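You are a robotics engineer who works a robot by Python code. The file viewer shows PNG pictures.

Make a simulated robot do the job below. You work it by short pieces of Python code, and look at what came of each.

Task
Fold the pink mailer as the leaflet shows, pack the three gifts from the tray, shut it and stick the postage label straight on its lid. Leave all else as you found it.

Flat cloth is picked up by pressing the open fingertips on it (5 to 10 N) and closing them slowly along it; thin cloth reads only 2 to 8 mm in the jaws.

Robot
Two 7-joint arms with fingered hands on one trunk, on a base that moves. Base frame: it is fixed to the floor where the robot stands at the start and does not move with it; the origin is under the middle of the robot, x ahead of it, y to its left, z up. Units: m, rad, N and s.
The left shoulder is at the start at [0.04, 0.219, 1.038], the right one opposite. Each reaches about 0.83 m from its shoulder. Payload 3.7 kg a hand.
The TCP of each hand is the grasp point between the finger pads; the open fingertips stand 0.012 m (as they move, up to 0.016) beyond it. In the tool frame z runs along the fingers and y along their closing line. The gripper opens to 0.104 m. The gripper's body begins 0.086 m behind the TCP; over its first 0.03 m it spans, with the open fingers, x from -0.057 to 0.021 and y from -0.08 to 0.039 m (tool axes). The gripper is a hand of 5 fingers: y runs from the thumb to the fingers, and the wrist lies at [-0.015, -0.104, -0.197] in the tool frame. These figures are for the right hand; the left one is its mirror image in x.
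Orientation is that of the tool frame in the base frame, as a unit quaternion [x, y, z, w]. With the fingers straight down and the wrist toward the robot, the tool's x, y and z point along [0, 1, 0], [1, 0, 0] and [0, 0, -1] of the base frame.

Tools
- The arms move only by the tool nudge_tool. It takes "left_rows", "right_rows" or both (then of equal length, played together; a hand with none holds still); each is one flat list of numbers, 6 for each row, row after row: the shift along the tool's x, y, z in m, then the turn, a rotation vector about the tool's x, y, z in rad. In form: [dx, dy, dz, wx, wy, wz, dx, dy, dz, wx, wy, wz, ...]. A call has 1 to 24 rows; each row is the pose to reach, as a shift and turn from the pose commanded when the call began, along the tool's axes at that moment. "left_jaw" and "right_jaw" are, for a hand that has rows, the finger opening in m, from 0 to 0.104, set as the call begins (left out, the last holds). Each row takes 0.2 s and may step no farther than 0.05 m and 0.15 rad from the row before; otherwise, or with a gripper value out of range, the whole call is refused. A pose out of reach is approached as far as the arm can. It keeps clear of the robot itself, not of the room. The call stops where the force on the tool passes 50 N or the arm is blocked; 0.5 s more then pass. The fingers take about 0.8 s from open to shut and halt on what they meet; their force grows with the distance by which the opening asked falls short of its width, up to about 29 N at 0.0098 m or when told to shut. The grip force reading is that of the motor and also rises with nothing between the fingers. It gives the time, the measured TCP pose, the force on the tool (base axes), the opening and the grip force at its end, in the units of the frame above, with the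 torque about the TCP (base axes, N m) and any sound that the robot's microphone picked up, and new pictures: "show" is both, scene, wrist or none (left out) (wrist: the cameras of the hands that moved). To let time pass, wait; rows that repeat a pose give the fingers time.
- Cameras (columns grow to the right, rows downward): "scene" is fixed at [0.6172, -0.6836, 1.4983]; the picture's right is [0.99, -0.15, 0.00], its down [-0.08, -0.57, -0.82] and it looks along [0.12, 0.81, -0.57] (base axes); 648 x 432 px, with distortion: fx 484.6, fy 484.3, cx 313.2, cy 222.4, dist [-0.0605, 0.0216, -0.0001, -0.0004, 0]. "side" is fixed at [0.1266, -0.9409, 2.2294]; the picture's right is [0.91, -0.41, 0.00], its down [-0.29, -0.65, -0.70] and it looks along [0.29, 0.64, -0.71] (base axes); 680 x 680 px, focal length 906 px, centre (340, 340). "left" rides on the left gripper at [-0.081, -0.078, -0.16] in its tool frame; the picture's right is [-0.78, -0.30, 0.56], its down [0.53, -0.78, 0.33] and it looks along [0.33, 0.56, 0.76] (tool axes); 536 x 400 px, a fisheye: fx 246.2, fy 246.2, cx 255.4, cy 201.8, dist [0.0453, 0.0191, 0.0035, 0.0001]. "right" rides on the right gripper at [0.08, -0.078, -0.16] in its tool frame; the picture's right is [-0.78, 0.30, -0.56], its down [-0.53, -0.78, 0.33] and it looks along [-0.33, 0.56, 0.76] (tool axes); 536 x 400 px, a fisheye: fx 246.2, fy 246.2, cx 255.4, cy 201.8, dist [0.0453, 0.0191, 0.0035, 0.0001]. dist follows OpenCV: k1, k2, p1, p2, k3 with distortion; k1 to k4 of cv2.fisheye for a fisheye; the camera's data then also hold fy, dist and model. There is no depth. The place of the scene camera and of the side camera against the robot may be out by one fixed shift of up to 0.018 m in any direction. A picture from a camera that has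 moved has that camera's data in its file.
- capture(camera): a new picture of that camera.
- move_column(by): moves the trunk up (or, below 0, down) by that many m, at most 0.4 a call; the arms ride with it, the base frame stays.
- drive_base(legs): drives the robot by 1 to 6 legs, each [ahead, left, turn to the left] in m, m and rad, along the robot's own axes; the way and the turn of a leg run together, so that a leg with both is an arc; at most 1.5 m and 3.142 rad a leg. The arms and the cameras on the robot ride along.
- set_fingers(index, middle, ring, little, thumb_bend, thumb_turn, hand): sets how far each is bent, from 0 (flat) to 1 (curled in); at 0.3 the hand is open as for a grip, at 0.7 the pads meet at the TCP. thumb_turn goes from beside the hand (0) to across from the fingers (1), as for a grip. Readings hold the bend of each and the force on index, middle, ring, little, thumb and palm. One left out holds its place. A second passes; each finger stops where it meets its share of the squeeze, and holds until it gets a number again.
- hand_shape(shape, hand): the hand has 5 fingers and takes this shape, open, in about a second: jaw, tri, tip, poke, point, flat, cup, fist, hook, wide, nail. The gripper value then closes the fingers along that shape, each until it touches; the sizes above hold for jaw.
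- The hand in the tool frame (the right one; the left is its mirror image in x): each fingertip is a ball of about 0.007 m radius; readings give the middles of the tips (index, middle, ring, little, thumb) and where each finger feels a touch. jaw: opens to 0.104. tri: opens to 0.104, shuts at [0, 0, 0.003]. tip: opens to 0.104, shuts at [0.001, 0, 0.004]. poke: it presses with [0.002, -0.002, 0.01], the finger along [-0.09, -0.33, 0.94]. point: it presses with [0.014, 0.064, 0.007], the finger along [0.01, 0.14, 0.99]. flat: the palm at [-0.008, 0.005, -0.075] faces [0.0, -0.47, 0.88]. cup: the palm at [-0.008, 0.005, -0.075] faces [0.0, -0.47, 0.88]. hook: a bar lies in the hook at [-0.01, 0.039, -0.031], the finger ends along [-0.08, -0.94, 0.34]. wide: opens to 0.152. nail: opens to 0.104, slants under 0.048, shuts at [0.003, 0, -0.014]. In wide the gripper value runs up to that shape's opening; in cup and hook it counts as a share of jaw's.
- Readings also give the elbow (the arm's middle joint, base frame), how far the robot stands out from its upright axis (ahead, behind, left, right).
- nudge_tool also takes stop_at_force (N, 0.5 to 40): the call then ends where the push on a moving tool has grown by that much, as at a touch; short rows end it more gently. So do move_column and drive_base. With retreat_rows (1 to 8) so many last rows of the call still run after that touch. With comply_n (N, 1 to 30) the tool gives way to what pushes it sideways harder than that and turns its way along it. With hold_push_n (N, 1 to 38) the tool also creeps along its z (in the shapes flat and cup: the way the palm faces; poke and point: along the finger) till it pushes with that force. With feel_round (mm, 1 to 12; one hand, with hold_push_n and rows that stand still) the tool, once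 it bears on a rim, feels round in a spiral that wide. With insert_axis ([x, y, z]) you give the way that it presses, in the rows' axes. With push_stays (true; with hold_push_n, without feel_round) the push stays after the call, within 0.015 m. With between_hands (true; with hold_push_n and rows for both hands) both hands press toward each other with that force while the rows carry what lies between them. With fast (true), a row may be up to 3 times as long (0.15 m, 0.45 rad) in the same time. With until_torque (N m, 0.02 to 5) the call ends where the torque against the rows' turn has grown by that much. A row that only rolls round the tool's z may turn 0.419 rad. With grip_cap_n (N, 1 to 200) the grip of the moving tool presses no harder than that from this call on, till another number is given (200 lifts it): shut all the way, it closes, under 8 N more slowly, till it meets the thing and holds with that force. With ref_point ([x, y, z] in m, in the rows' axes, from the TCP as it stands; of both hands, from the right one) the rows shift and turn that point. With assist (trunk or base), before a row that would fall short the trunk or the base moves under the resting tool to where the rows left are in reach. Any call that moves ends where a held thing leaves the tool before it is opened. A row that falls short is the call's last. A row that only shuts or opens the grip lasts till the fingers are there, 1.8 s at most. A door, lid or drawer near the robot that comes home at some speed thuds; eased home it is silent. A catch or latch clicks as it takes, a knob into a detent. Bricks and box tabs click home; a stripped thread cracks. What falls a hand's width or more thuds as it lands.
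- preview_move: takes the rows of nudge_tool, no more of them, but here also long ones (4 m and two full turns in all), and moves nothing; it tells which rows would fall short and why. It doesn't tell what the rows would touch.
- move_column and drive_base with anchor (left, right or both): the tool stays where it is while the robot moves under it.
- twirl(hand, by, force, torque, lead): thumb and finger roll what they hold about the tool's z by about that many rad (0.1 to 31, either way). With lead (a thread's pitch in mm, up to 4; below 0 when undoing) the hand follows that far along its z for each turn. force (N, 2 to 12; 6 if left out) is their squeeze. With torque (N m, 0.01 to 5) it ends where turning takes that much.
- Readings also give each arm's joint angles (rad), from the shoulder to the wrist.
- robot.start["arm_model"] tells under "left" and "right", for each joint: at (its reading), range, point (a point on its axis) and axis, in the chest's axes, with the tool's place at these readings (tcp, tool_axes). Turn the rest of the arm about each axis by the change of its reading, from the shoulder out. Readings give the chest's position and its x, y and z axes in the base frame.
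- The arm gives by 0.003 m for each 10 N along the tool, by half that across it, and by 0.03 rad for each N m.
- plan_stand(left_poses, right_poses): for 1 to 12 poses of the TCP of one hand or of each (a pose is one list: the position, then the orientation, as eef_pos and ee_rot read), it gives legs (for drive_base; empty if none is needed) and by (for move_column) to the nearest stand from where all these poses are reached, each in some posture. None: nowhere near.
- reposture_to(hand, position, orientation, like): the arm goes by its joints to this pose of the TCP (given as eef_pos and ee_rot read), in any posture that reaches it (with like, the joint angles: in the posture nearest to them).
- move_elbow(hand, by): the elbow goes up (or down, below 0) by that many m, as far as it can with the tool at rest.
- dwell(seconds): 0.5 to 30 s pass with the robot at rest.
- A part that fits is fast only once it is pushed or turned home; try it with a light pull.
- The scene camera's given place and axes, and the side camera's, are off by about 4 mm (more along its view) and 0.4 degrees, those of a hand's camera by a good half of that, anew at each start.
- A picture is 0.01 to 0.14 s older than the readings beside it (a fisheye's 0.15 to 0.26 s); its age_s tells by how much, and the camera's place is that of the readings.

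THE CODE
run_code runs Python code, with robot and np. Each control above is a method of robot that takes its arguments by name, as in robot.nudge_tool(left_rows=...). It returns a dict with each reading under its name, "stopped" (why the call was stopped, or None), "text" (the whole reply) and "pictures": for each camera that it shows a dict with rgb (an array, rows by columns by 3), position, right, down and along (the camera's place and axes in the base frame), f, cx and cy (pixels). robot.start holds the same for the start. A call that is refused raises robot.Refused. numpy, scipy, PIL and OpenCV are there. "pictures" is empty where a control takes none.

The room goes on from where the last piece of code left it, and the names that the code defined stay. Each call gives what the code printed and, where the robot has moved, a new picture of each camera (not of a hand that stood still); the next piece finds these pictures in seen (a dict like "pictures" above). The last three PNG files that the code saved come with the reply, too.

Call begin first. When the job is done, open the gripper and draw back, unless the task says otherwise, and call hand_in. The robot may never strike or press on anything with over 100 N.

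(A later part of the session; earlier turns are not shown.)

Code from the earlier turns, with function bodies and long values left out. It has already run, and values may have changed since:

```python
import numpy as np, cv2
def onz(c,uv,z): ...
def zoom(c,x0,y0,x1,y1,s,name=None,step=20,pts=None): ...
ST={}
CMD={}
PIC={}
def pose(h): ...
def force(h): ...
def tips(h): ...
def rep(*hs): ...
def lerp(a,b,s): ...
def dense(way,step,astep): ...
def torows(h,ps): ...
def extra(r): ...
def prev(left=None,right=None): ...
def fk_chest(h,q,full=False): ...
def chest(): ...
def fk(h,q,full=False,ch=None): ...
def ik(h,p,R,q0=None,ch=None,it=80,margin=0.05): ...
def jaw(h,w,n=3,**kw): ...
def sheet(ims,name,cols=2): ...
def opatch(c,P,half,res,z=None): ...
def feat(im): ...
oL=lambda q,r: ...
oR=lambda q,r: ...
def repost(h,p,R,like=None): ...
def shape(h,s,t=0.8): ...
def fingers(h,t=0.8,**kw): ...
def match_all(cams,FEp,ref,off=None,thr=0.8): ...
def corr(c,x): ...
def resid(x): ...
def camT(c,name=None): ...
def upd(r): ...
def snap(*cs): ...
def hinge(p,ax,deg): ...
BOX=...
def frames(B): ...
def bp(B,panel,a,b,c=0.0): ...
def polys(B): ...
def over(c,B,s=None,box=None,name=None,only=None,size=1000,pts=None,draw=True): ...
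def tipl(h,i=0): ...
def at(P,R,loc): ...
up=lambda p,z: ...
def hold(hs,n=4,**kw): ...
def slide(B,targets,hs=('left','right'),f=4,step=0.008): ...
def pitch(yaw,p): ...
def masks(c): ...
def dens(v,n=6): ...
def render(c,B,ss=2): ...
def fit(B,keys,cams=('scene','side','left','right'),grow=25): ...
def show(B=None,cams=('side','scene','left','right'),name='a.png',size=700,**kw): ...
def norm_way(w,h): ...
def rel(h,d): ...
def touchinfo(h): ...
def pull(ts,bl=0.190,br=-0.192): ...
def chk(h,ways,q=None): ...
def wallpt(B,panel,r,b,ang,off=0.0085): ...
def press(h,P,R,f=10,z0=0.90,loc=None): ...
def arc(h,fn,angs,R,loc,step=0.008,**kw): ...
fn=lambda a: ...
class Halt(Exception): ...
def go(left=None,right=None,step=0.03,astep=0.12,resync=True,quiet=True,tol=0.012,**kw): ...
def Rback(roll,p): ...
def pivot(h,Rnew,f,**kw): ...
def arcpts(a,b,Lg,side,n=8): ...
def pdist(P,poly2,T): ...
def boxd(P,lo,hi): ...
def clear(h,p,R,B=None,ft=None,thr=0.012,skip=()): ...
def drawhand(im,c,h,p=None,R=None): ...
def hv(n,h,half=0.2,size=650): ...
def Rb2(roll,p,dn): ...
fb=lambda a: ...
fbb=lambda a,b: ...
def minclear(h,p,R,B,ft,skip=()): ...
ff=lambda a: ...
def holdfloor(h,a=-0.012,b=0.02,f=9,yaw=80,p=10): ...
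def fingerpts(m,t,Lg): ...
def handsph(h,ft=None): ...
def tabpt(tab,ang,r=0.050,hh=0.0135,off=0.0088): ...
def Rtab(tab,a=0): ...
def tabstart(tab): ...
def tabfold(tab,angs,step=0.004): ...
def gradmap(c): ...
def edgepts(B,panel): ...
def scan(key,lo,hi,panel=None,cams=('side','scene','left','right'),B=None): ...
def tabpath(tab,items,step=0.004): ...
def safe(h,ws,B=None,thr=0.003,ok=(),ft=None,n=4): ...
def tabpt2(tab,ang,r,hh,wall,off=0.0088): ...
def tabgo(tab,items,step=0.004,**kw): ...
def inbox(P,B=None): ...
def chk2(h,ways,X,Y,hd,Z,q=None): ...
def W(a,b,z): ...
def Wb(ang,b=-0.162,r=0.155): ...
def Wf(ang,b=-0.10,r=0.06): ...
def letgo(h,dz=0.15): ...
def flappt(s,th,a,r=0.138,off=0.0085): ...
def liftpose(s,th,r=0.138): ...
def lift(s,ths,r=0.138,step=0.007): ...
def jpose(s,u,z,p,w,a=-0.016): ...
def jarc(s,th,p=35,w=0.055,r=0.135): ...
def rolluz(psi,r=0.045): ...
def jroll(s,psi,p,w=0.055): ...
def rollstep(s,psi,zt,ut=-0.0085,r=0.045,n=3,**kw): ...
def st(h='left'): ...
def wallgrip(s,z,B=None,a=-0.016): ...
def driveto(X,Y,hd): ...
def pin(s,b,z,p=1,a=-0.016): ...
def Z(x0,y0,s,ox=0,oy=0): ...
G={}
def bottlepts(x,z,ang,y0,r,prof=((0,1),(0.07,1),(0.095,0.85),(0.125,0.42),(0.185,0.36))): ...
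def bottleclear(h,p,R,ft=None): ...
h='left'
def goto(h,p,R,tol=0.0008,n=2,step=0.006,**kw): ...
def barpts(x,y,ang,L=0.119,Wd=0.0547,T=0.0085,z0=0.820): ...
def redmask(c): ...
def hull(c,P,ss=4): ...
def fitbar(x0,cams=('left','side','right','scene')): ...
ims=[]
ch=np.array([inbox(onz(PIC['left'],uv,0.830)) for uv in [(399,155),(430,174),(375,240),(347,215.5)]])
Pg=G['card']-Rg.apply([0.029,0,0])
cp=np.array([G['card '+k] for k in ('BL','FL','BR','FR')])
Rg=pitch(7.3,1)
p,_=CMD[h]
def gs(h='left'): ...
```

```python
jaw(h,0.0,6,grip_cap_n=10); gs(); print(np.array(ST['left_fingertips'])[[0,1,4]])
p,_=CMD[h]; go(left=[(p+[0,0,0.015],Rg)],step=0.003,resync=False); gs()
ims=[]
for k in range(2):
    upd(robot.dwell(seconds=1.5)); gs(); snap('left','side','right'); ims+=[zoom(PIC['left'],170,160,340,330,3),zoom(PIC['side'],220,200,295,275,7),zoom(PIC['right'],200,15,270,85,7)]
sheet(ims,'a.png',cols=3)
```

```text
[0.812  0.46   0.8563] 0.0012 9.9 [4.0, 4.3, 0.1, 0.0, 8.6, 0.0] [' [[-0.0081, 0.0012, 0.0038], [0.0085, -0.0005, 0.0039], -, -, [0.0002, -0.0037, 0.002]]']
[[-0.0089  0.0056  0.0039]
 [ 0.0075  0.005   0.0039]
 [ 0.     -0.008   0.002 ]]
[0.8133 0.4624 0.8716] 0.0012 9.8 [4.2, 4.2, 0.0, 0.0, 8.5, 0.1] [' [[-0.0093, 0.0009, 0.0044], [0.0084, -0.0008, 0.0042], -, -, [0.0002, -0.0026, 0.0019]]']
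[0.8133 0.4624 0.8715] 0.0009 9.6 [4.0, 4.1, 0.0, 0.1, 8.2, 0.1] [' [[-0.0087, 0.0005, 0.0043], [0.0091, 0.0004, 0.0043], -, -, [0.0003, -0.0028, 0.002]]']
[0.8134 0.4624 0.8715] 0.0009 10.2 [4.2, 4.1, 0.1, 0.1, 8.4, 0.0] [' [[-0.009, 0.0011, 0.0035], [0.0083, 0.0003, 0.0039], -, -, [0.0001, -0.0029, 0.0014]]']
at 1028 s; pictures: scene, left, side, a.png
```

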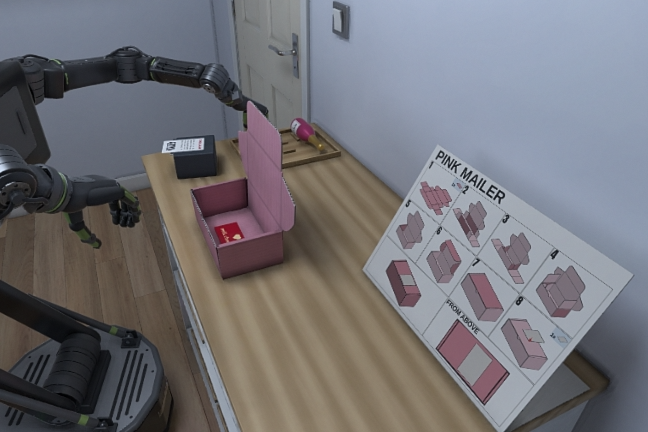

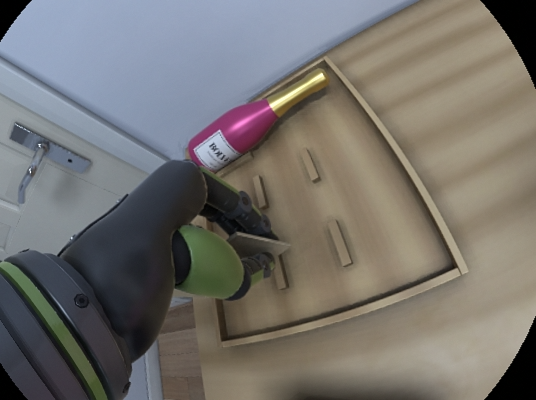

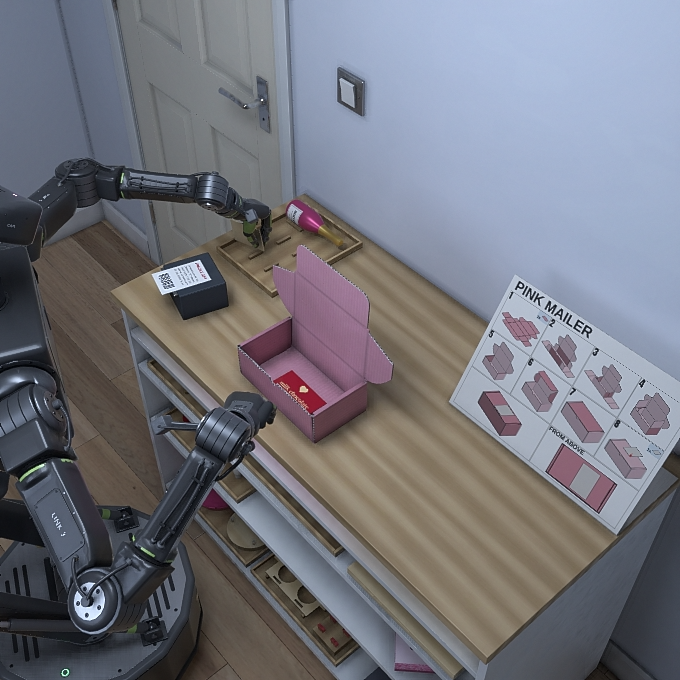

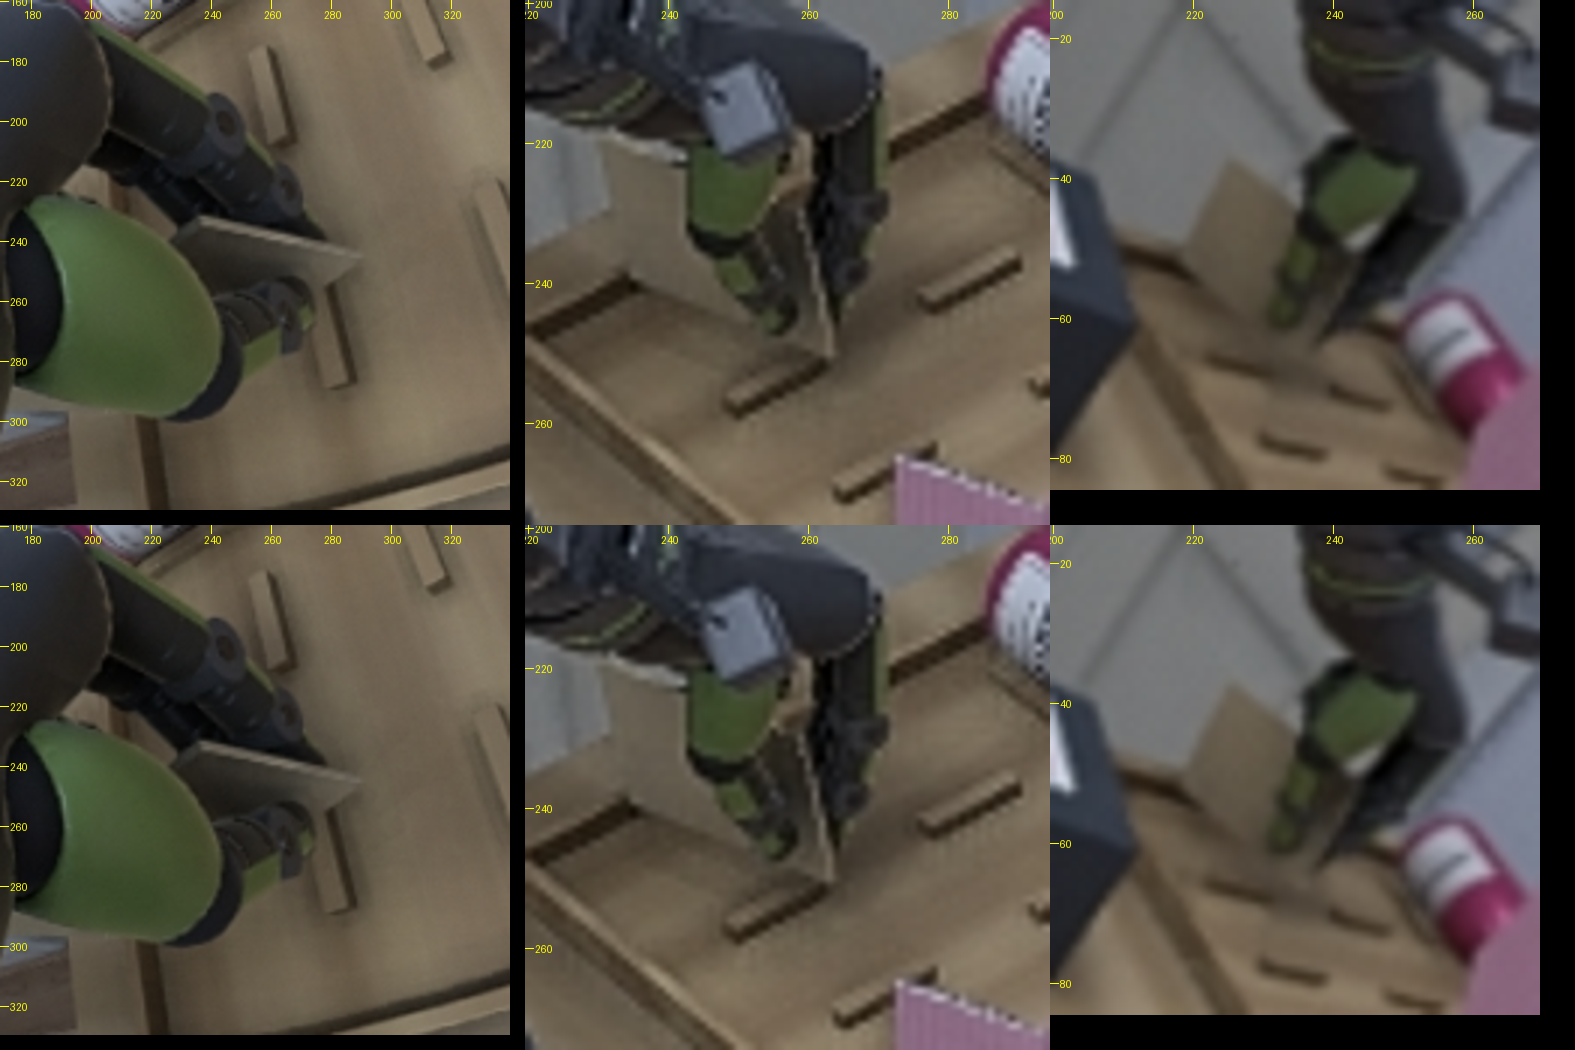

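```python
import inspect
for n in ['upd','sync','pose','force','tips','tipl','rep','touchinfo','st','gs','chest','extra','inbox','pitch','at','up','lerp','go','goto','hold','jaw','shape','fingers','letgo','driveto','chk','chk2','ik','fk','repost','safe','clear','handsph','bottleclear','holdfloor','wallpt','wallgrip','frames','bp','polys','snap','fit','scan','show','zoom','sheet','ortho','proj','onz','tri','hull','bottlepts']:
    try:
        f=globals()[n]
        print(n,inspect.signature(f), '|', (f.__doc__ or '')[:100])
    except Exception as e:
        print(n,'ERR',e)
print(BOX)
print(G)
st('left');st('right')
```

```text
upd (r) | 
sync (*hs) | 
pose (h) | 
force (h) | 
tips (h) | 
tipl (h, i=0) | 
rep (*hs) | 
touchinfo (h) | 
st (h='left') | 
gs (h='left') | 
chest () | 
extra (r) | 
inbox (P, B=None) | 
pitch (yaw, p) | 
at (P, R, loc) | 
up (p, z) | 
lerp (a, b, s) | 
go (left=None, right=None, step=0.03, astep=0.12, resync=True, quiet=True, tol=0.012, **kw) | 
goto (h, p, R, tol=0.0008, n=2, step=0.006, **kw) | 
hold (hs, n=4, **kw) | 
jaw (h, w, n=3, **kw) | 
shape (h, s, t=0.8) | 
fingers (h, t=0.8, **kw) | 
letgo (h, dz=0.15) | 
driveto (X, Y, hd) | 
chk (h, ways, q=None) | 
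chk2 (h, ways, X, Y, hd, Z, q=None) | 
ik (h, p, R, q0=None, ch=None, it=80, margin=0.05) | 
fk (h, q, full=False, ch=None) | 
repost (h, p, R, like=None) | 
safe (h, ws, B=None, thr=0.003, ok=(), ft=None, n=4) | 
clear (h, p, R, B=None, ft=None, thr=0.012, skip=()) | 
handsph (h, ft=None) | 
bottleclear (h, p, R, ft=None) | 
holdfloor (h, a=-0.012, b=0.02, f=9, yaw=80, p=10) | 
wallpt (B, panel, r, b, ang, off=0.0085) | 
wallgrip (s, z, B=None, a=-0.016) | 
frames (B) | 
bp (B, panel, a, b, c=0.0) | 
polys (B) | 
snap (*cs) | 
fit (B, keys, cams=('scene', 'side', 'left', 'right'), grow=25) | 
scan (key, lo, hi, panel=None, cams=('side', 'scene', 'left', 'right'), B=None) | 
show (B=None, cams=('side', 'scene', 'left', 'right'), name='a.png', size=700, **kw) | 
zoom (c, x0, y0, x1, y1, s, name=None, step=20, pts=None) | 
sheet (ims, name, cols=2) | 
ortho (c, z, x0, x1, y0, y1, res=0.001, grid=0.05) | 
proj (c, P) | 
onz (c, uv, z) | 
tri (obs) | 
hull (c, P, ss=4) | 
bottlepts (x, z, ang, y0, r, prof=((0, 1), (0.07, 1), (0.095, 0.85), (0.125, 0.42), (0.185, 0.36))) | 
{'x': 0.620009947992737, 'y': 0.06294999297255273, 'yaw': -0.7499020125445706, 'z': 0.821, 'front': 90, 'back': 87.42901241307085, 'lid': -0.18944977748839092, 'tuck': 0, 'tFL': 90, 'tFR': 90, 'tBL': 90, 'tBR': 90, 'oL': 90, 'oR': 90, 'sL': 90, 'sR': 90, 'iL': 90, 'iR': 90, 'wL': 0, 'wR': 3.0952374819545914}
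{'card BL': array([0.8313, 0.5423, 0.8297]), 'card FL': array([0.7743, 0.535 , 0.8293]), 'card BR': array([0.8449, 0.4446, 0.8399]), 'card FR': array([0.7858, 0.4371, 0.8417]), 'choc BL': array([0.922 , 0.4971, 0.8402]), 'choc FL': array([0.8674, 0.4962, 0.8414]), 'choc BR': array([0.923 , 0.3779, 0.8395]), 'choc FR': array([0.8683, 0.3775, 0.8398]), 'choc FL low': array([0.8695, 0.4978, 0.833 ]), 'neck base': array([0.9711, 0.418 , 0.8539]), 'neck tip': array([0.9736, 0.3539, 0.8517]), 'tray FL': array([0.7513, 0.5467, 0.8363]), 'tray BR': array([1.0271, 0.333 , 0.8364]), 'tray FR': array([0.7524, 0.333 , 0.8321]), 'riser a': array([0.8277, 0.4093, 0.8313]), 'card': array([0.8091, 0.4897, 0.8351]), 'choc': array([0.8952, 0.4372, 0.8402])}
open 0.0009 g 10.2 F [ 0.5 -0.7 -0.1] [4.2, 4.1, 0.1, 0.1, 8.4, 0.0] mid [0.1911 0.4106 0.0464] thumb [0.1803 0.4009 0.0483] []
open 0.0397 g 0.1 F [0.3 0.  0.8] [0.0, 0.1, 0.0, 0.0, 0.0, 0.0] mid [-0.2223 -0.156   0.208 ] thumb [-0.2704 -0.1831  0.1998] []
at 1028 s; pictures: none, as the robot has not moved
```

```python
snap('scene','side','left','right')
show(BOX,draw=False)
print(pose('left'));print(pose('right'));print(chest())
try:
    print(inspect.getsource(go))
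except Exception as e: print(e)
```

```text
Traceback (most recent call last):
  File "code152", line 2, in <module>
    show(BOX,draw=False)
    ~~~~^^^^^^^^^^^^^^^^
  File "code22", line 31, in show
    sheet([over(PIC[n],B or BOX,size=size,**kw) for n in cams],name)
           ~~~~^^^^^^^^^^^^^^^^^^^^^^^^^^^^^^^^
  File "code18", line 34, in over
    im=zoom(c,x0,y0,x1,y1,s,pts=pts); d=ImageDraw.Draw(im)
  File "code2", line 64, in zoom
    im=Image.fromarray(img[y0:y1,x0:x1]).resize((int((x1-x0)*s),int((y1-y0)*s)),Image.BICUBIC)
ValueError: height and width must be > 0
at 1028 s; pictures: none, as the robot has not moved
```

```python
from PIL import Image
for n in ['scene','side','left']:
    Image.fromarray(PIC[n]['rgb']).save(n+'.png')
print(pose('left'));print(pose('right'));print(chest())
```

```text
(array([0.8134, 0.4624, 0.8715]), Rotation.from_matrix(array([[-0.1264,  0.9918,  0.02  ],
                            [ 0.992 ,  0.1264,  0.0012],
                            [-0.0013,  0.02  , -0.9998]])))
(array([ 0.3679, -0.0995,  1.0282]), Rotation.from_matrix(array([[-0.6539,  0.7446,  0.1342],
                            [ 0.7566,  0.6442,  0.1125],
                            [-0.0027,  0.1752, -0.9845]])))
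(array([0.1258, 0.3052, 1.1174]), array([[ 0.938 ,  0.3466,  0.0012],
       [-0.3466,  0.938 , -0.0006],
       [-0.0014,  0.0001,  1.    ]]))
at 1028 s; pictures: scene.png, side.png, left.png
```

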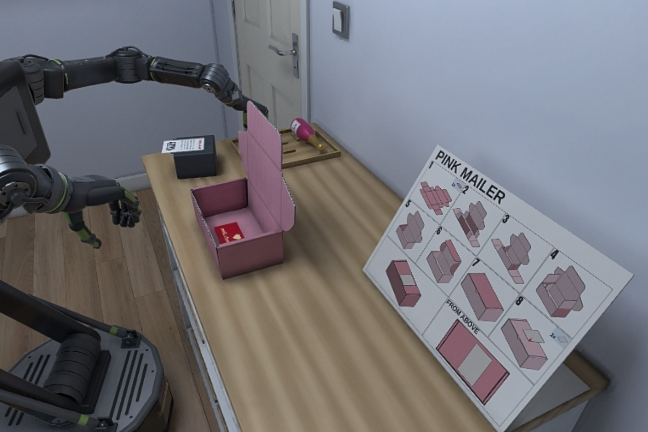

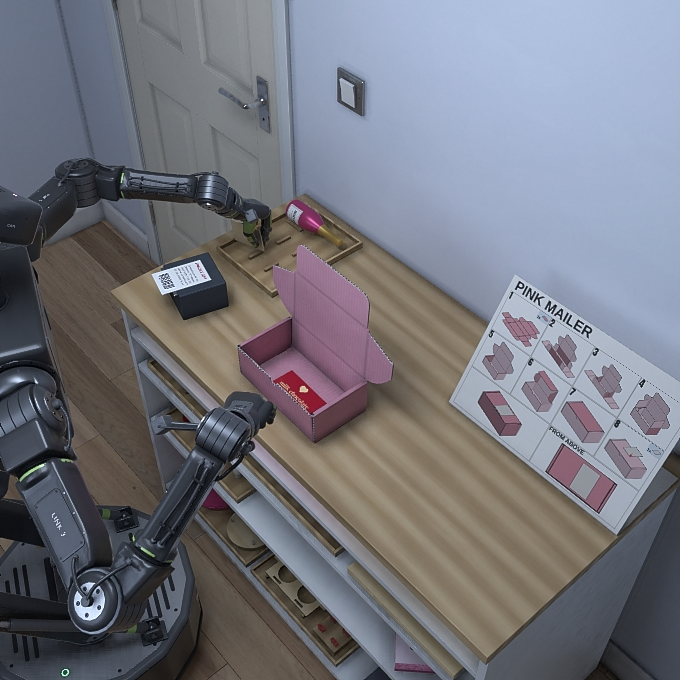

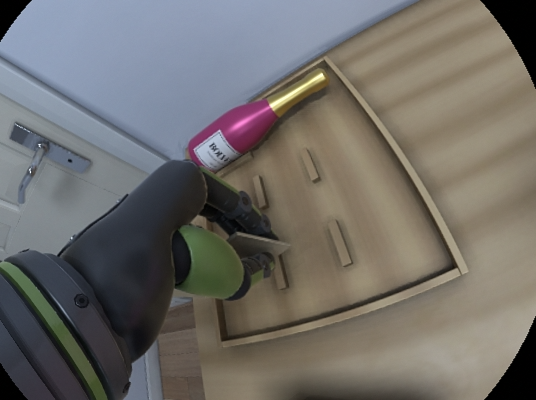

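```python
h='left'
R0=pose(h)[1]
Rc=pitch(2,6)
W=[(np.array([0.8134,0.4624,0.95]),R0),(np.array([0.72,0.39,0.952]),pitch(5,3)),(np.array([0.655,0.32,0.952]),Rc),(np.array([0.612,0.265,0.952]),Rc),(np.array([0.608,0.15,0.952]),Rc),(np.array([0.608,0.035,0.952]),pitch(0,12))]
print(chk(h,W))
print(safe(h,W,BOX))
```

```text
left err 0.0000 q [ 1.43  1.   -1.28  1.53  0.93 -1.36  1.01] elbow [0.5  0.67 1.1 ] wrist [0.7  0.46 1.15]
left err 0.0001 q [ 1.42  0.98 -1.3   1.93  0.86 -1.57  1.32] elbow [0.5  0.67 1.1 ] wrist [0.6  0.4  1.14]
left err 0.0000 q [ 1.43  0.82 -1.34  2.11  0.79 -1.75  1.53] elbow [0.53 0.62 1.09] wrist [0.53 0.33 1.14]
left err 0.0000 q [ 1.44  0.61 -1.36  2.13  0.79 -1.91  1.69] elbow [0.55 0.56 1.09] wrist [0.49 0.28 1.14]
left err 0.0001 q [ 1.48  0.25 -1.4   1.78  0.76 -1.92  1.71] elbow [0.55 0.44 1.09] wrist [0.48 0.16 1.14]
left err 0.0001 q [ 1.51 -0.1  -1.48  1.36  0.64 -1.8   1.67] elbow [0.51 0.34 1.1 ] wrist [0.46 0.05 1.12]
None
[(array([0.8134, 0.4624, 0.95  ]), Rotation.from_matrix(array([[-0.1264,  0.9918,  0.02  ],
                            [ 0.992 ,  0.1264,  0.0012],
                            [-0.0013,  0.02  , -0.9998]]))), (array([0.72 , 0.39 , 0.952]), Rotation.from_matrix(array([[-0.0872,  0.9948,  0.0521],
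                            [ 0.9962,  0.087 ,  0.0046],
                            [-0.    ,  0.0523, -0.9986]]))), (array([0.655, 0.32 , 0.952]), Rotation.from_matrix(array([[-0.0349,  0.9939,  0.1045],
                            [ 0.9994,  0.0347,  0.0036],
                            [ 0.    ,  0.1045, -0.9945]]))), (array([0.612, 0.265, 0.952]), Rotation.from_matrix(array([[-0.0349,  0.9939,  0.1045],
                            [ 0.9994,  0.0347,  0.0036],
                            [ 0.    ,  0.1045, -0.9945]]))), (array([0.608, 0.15 , 0.952]), Rotation.from_matrix(array([[-0.0349,  0.9939,  0.1045],
                            [ 0.9994,  0.0347,  0.0036],
                            [ 0.    ,  0.1045, -0.9945]]))), (array([0.608, 0.035, 0.952]), Rotation.from_matrix(array([[ 0.    ,  0.9781,  0.2079],
                            [ 1.    ,  0.    ,  0.    ],
                            [ 0.    ,  0.2079, -0.9781]])))]
at 1028 s; pictures: scene, side
```

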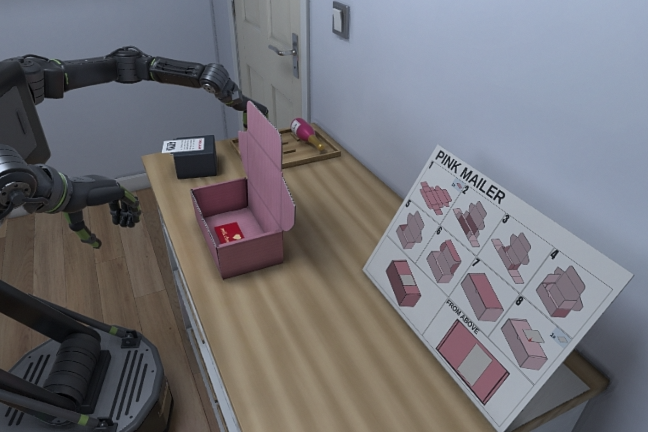

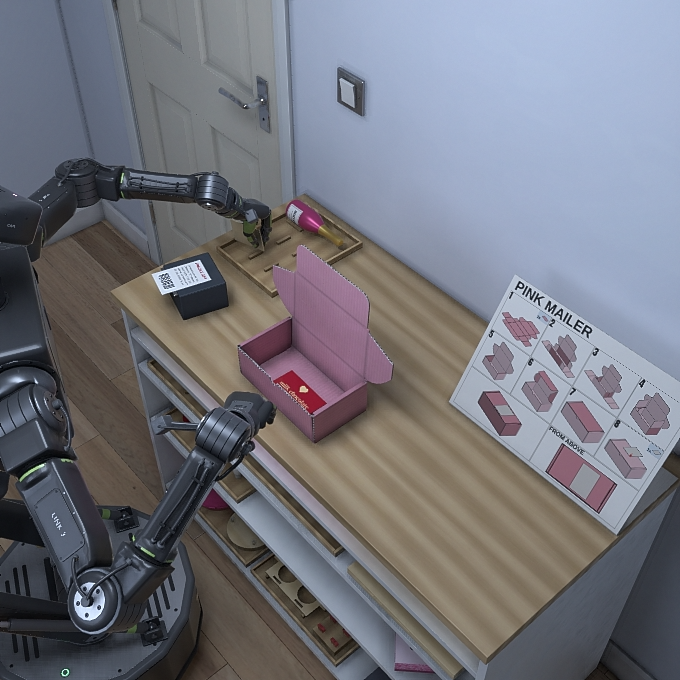

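```python
h='left'
r=go(left=[W[0]],step=0.01,astep=0.04); st(h)
r=go(left=[W[1],W[2]],step=0.012,astep=0.04); st(h); print(pose(h)[0])
```

```text
open 0.0009 g 10.5 F [-0.7  0.   0.1] [4.1, 4.1, 0.1, 0.0, 8.3, 0.0] mid [0.1889 0.4099 0.1241] thumb [0.1781 0.4001 0.126 ] []
open 0.0006 g 10.3 F [-0.7  0.1  0.1] [4.7, 3.8, 0.0, 0.0, 8.4, 0.0] mid [0.0344 0.2644 0.1229] thumb [0.0219 0.255  0.123 ] []
[0.6538 0.3185 0.9476]
at 1035 s; pictures: scene, left, side
```

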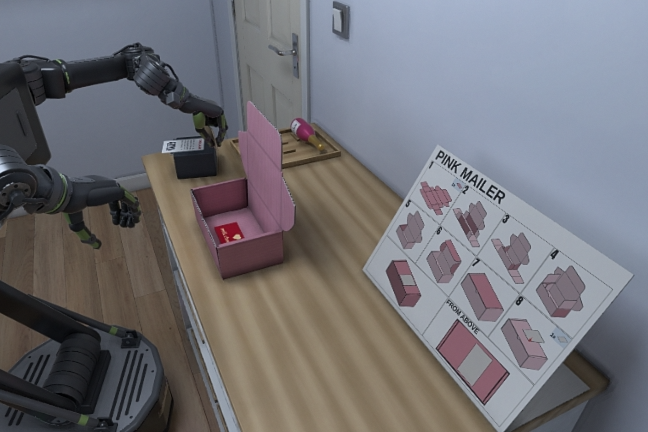

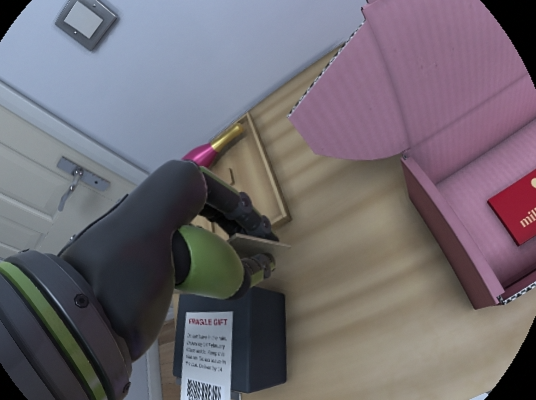

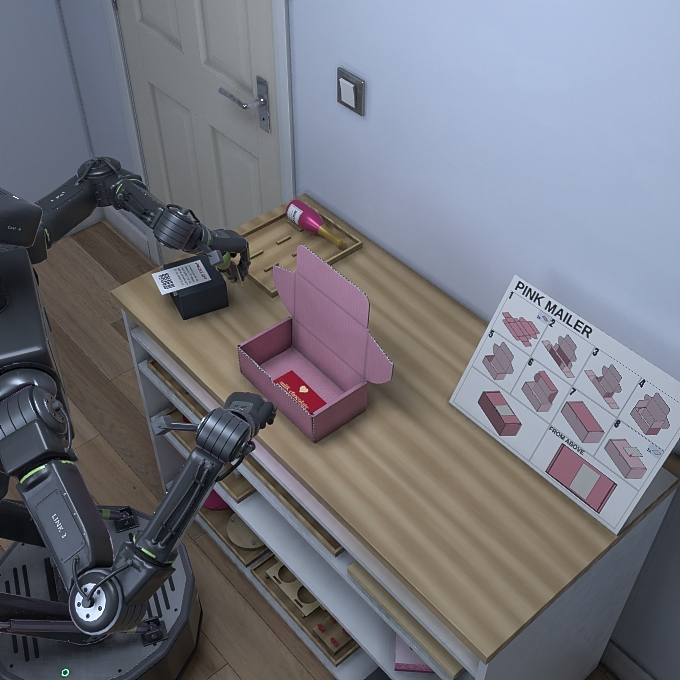

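```python
h='left'
r=go(left=[W[3],W[4]],step=0.012,astep=0.04); st(h)
r=go(left=[W[5]],step=0.012,astep=0.04); st(h); print(pose(h)[0])
```

```text
open 0.0006 g 10.0 F [ 0.3 -0.7  0. ] [4.6, 3.8, 0.0, 0.0, 8.5, 0.1] mid [-0.0085  0.0953  0.1241] thumb [-0.021   0.0859  0.1242] []
open 0.0 g 9.6 F [ 0.3 -0.5 -0.5] [4.8, 4.0, 0.1, 0.0, 8.9, 0.1] mid [-0.0073 -0.0208  0.1239] thumb [-0.0187 -0.0289  0.1221] []
[0.6077 0.034  0.9481]
at 1041 s; pictures: scene, left, side
```

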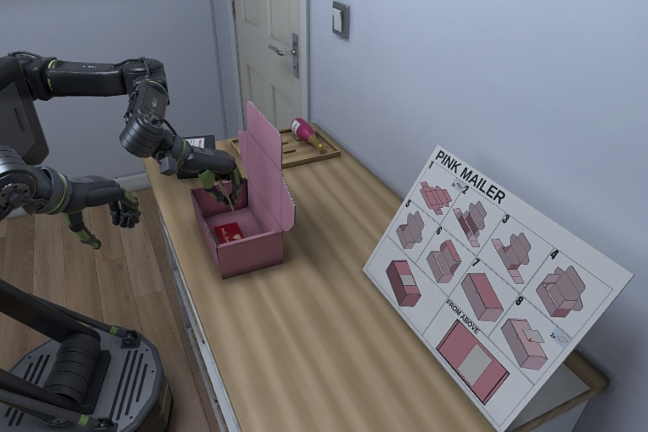

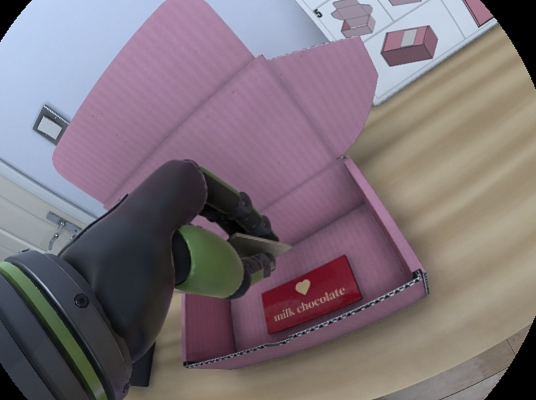

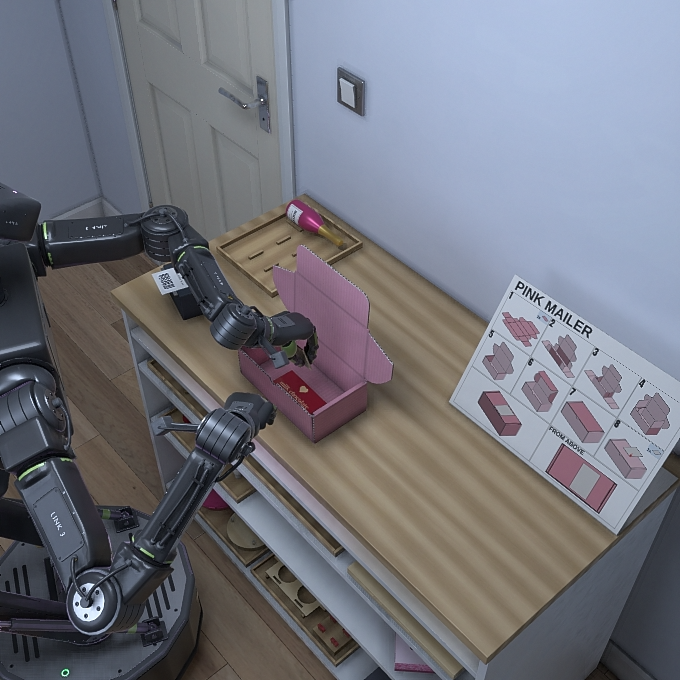

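```python
h='left'
snap('scene','side','left','right')
p,R=pose(h)
cp=[at(p,R,np.array(v)) if False else p+R.apply(v) for v in [(-0.02,0,0.02),(0.079,0,0.02),(0.079,0,-0.038),(-0.02,0,-0.038)]]
ims=[]
for c,(x0,y0,x1,y1,s) in {'scene':(180,150,280,250,7),'side':(250,310,350,410,7),'left':(180,180,380,380,3.5)}.items():
    ims.append(zoom(PIC[c],x0,y0,x1,y1,s,pts=cp))
ims.append(Image.fromarray(PIC['right']['rgb']))
sheet(ims,'a.png')
```

```text
at 1041 s; pictures: a.png
```

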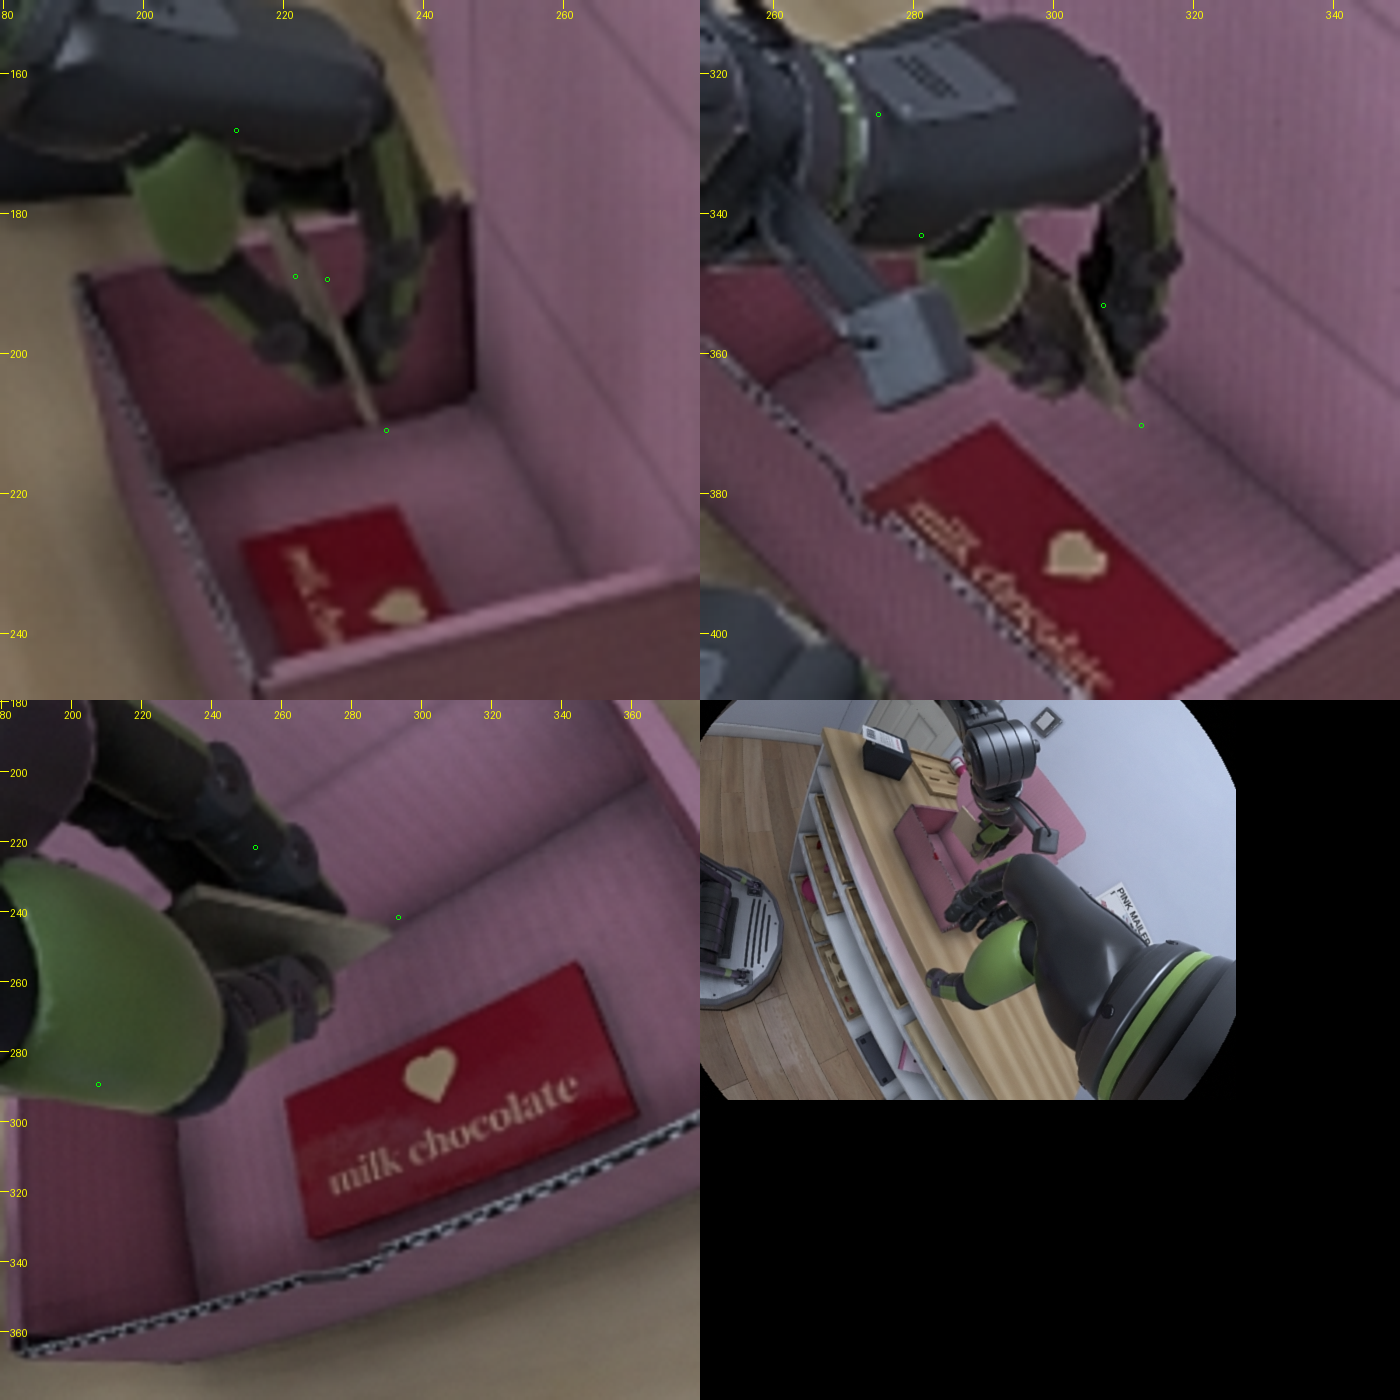

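```python
h='left'
Rp=pitch(0,12)
P1=np.array([0.626,0.035,0.90]);P2=np.array([0.626,0.035,0.862]);P3=np.array([0.626,0.035,0.842])
for P in (P1,P2,P3): print(clear(h,P,Rp,BOX))
r=go(left=[(P1,Rp),(P2,Rp)],step=0.01,astep=0.04); st(h); print(pose(h)[0])
try:
    r=go(left=[(P3,Rp)],step=0.003,stop_at_force=1.5)
except Halt as e: print('halt',e)
st(h); print(pose(h)[0])
```

```text
floor-thumbT 7, floor-middleT 9, floor-indexT 10, front-thumb 10, table-thumbT 10, table-middleT 12
open 0.0 g 10.2 F [1.  0.6 0.3] [4.4, 4.2, 0.0, 0.0, 8.8, 0.0] mid [ 0.0124 -0.02    0.036 ] thumb [ 0.0001 -0.0292  0.0348] []
[0.6274 0.0345 0.8602]
NOTE: stopped in row 5 (left hand): the force on the tool changed by as much as was asked; the commanded pose now lies on the row's line, as far along as the tool got
open 0.0 g 9.9 F [-0.2 -0.4  1.4] [4.2, 4.8, 0.0, 0.1, 9.1, 0.0] mid [ 0.0122 -0.0186  0.0273] thumb [-0.0013 -0.0286  0.0255] []
[0.6261 0.0351 0.851 ]
at 1045 s; pictures: scene, left, side
```

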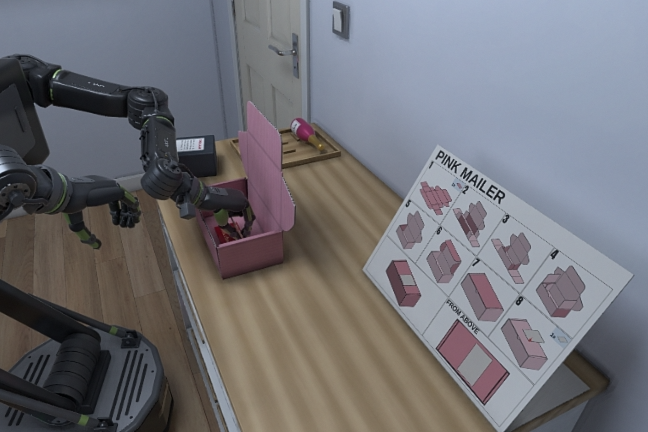

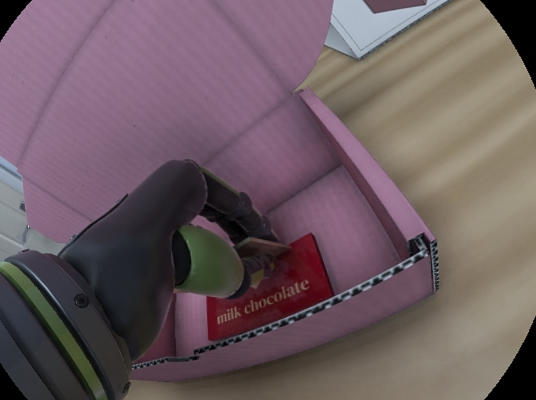

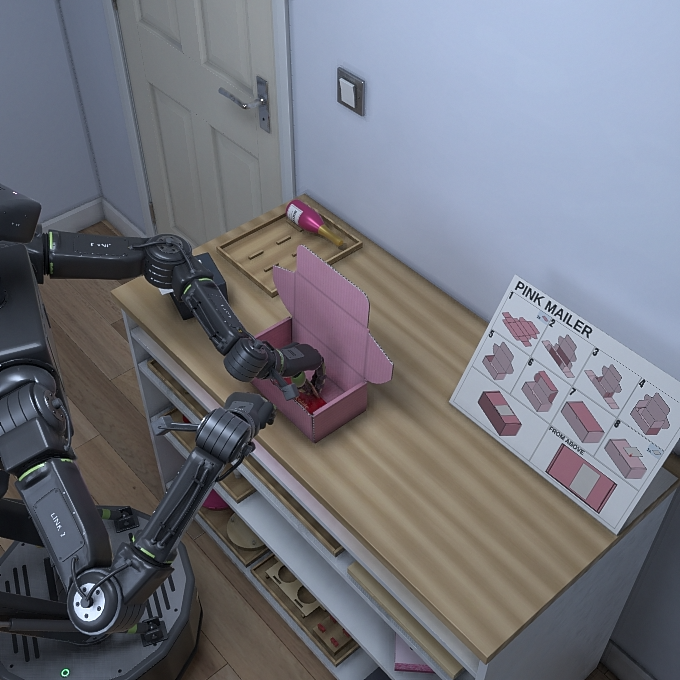

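```python
h='left'
r=jaw(h,0.02,n=3); st(h)
r=jaw(h,0.045,n=3); st(h)
snap('scene','side','left')
ims=[]
for c,(x0,y0,x1,y1,s) in {'scene':(180,170,280,270,7),'side':(260,340,360,440,7),'left':(180,180,380,380,3.5)}.items():
    ims.append(zoom(PIC[c],x0,y0,x1,y1,s))
sheet(ims,'a.png')
```

```text
open 0.0213 g 0.0 F [-0.8 -0.1 -0.8] [0.1, 0.0, 0.1, 0.0, 0.0, 0.1] mid [ 0.0235 -0.019   0.0293] thumb [-0.0101 -0.0281  0.0229] []
open 0.0451 g 0.1 F [0.4 0.3 0.1] [0.0, 0.0, 0.0, 0.1, 0.0, 0.1] mid [ 0.0369 -0.0179  0.0325] thumb [-0.0225 -0.0288  0.0199] []
at 1048 s; pictures: scene, left, side, a.png
```

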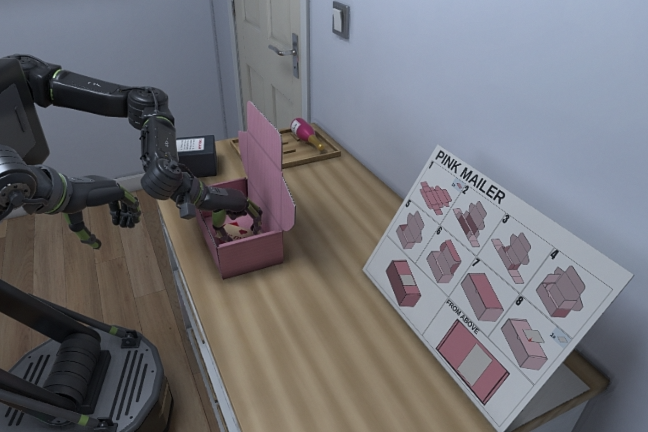

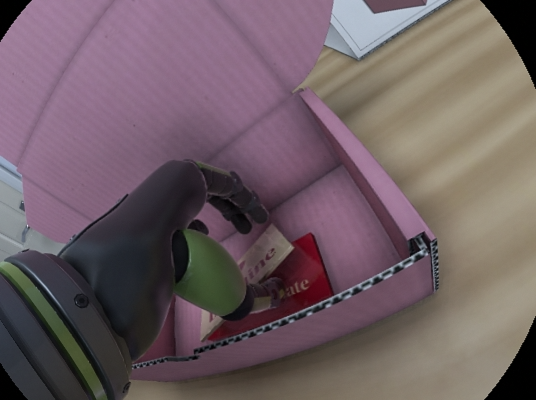

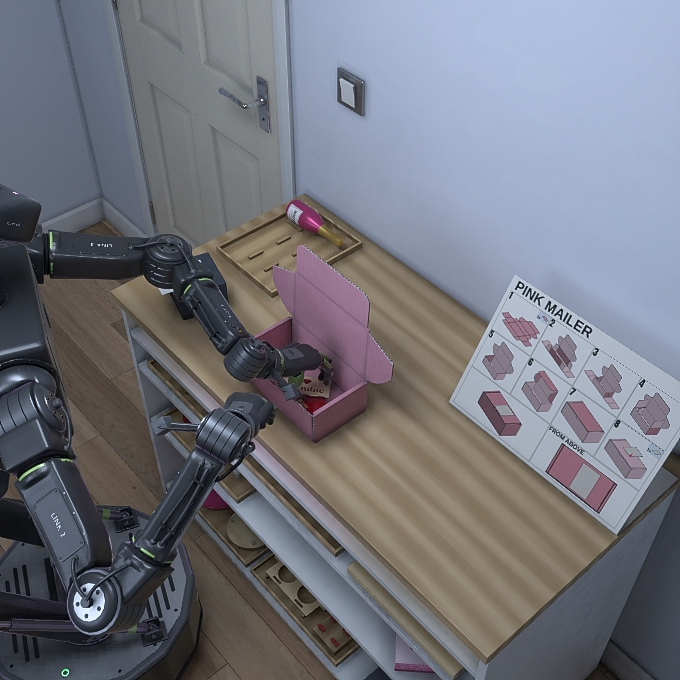

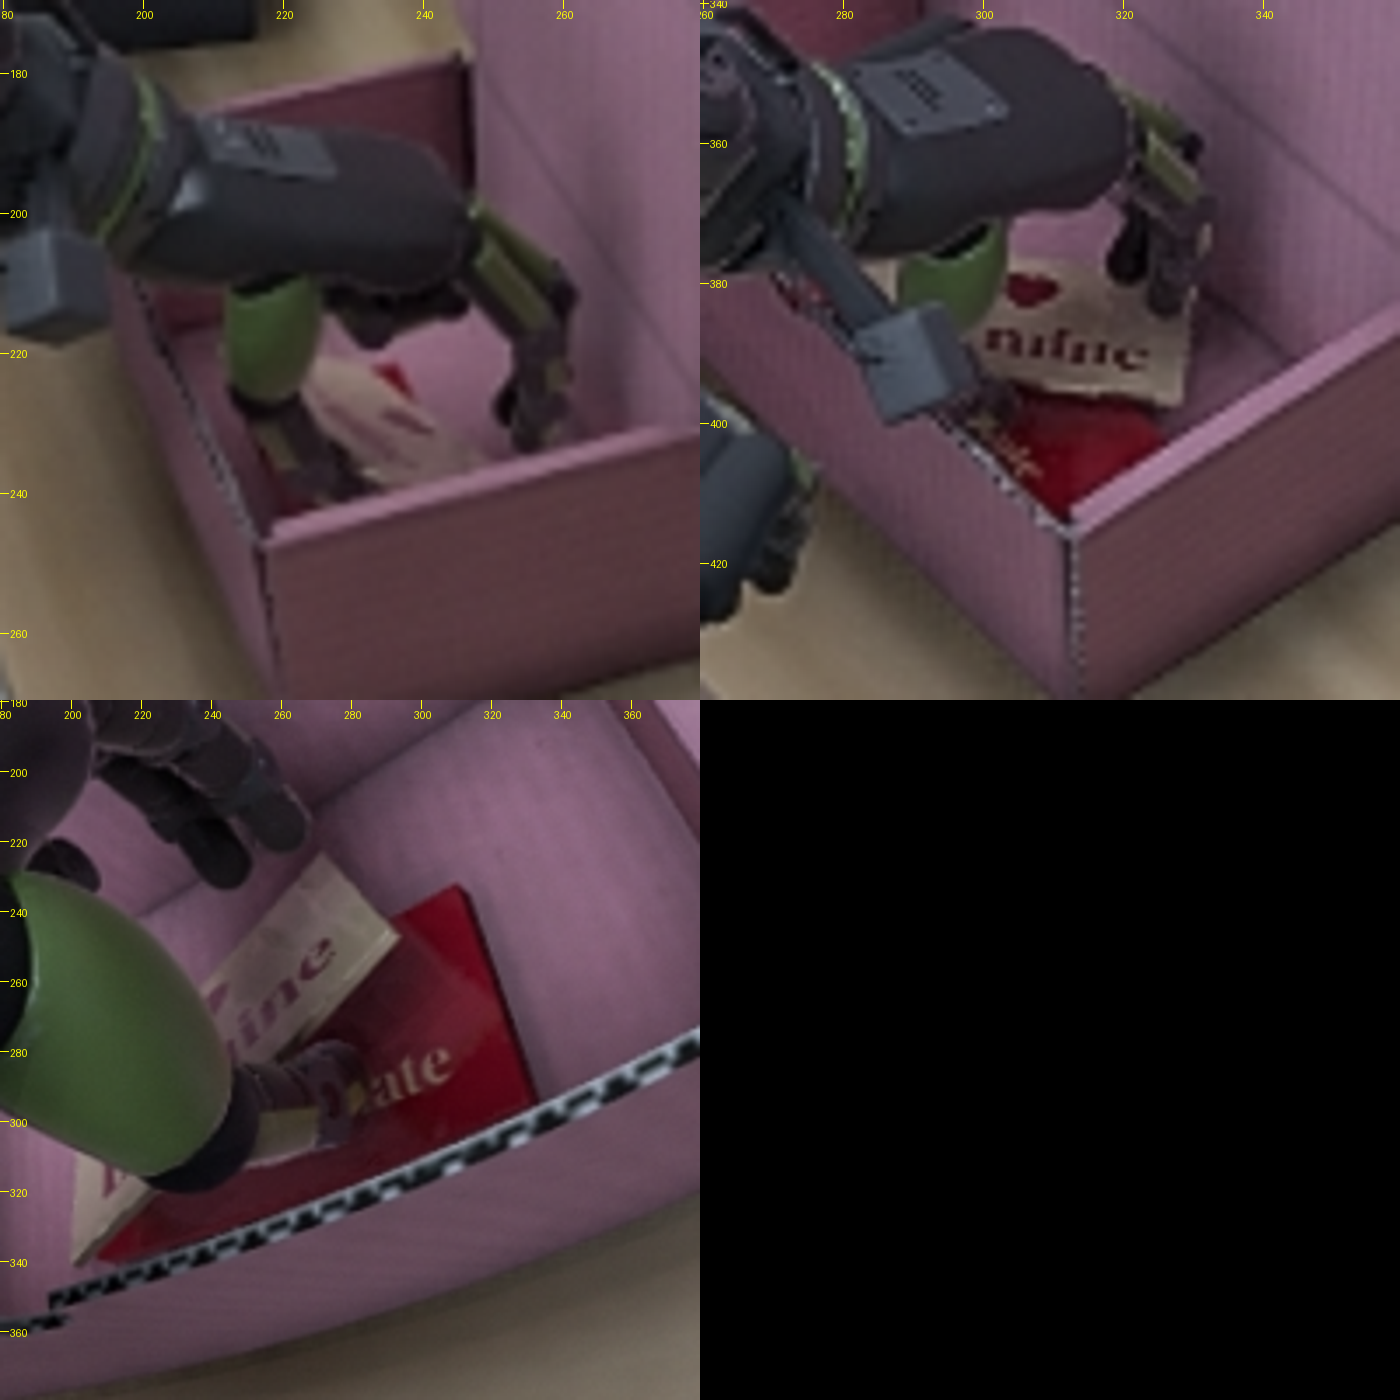

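```python
h='left'
p,R=pose(h)
r=go(left=[(p+[0,0,0.03],Rp),(np.array([0.615,0.06,0.95]),Rp)],step=0.01); st(h)
snap('scene','side','left')
ims=[]
for c,(x0,y0,x1,y1,s) in {'scene':(180,170,280,270,7),'side':(260,340,360,440,7),'left':(200,180,400,380,3.5)}.items():
    ims.append(zoom(PIC[c],x0,y0,x1,y1,s))
sheet(ims,'a.png')
```

```text
open 0.0451 g 0.0 F [-0.2 -0.2  0.5] [0.1, 0.1, 0.0, 0.0, 0.0, 0.0] mid [0.0259 0.0063 0.1315] thumb [-0.0337 -0.0042  0.1192] []
at 1050 s; pictures: scene, left, side, a.png
```

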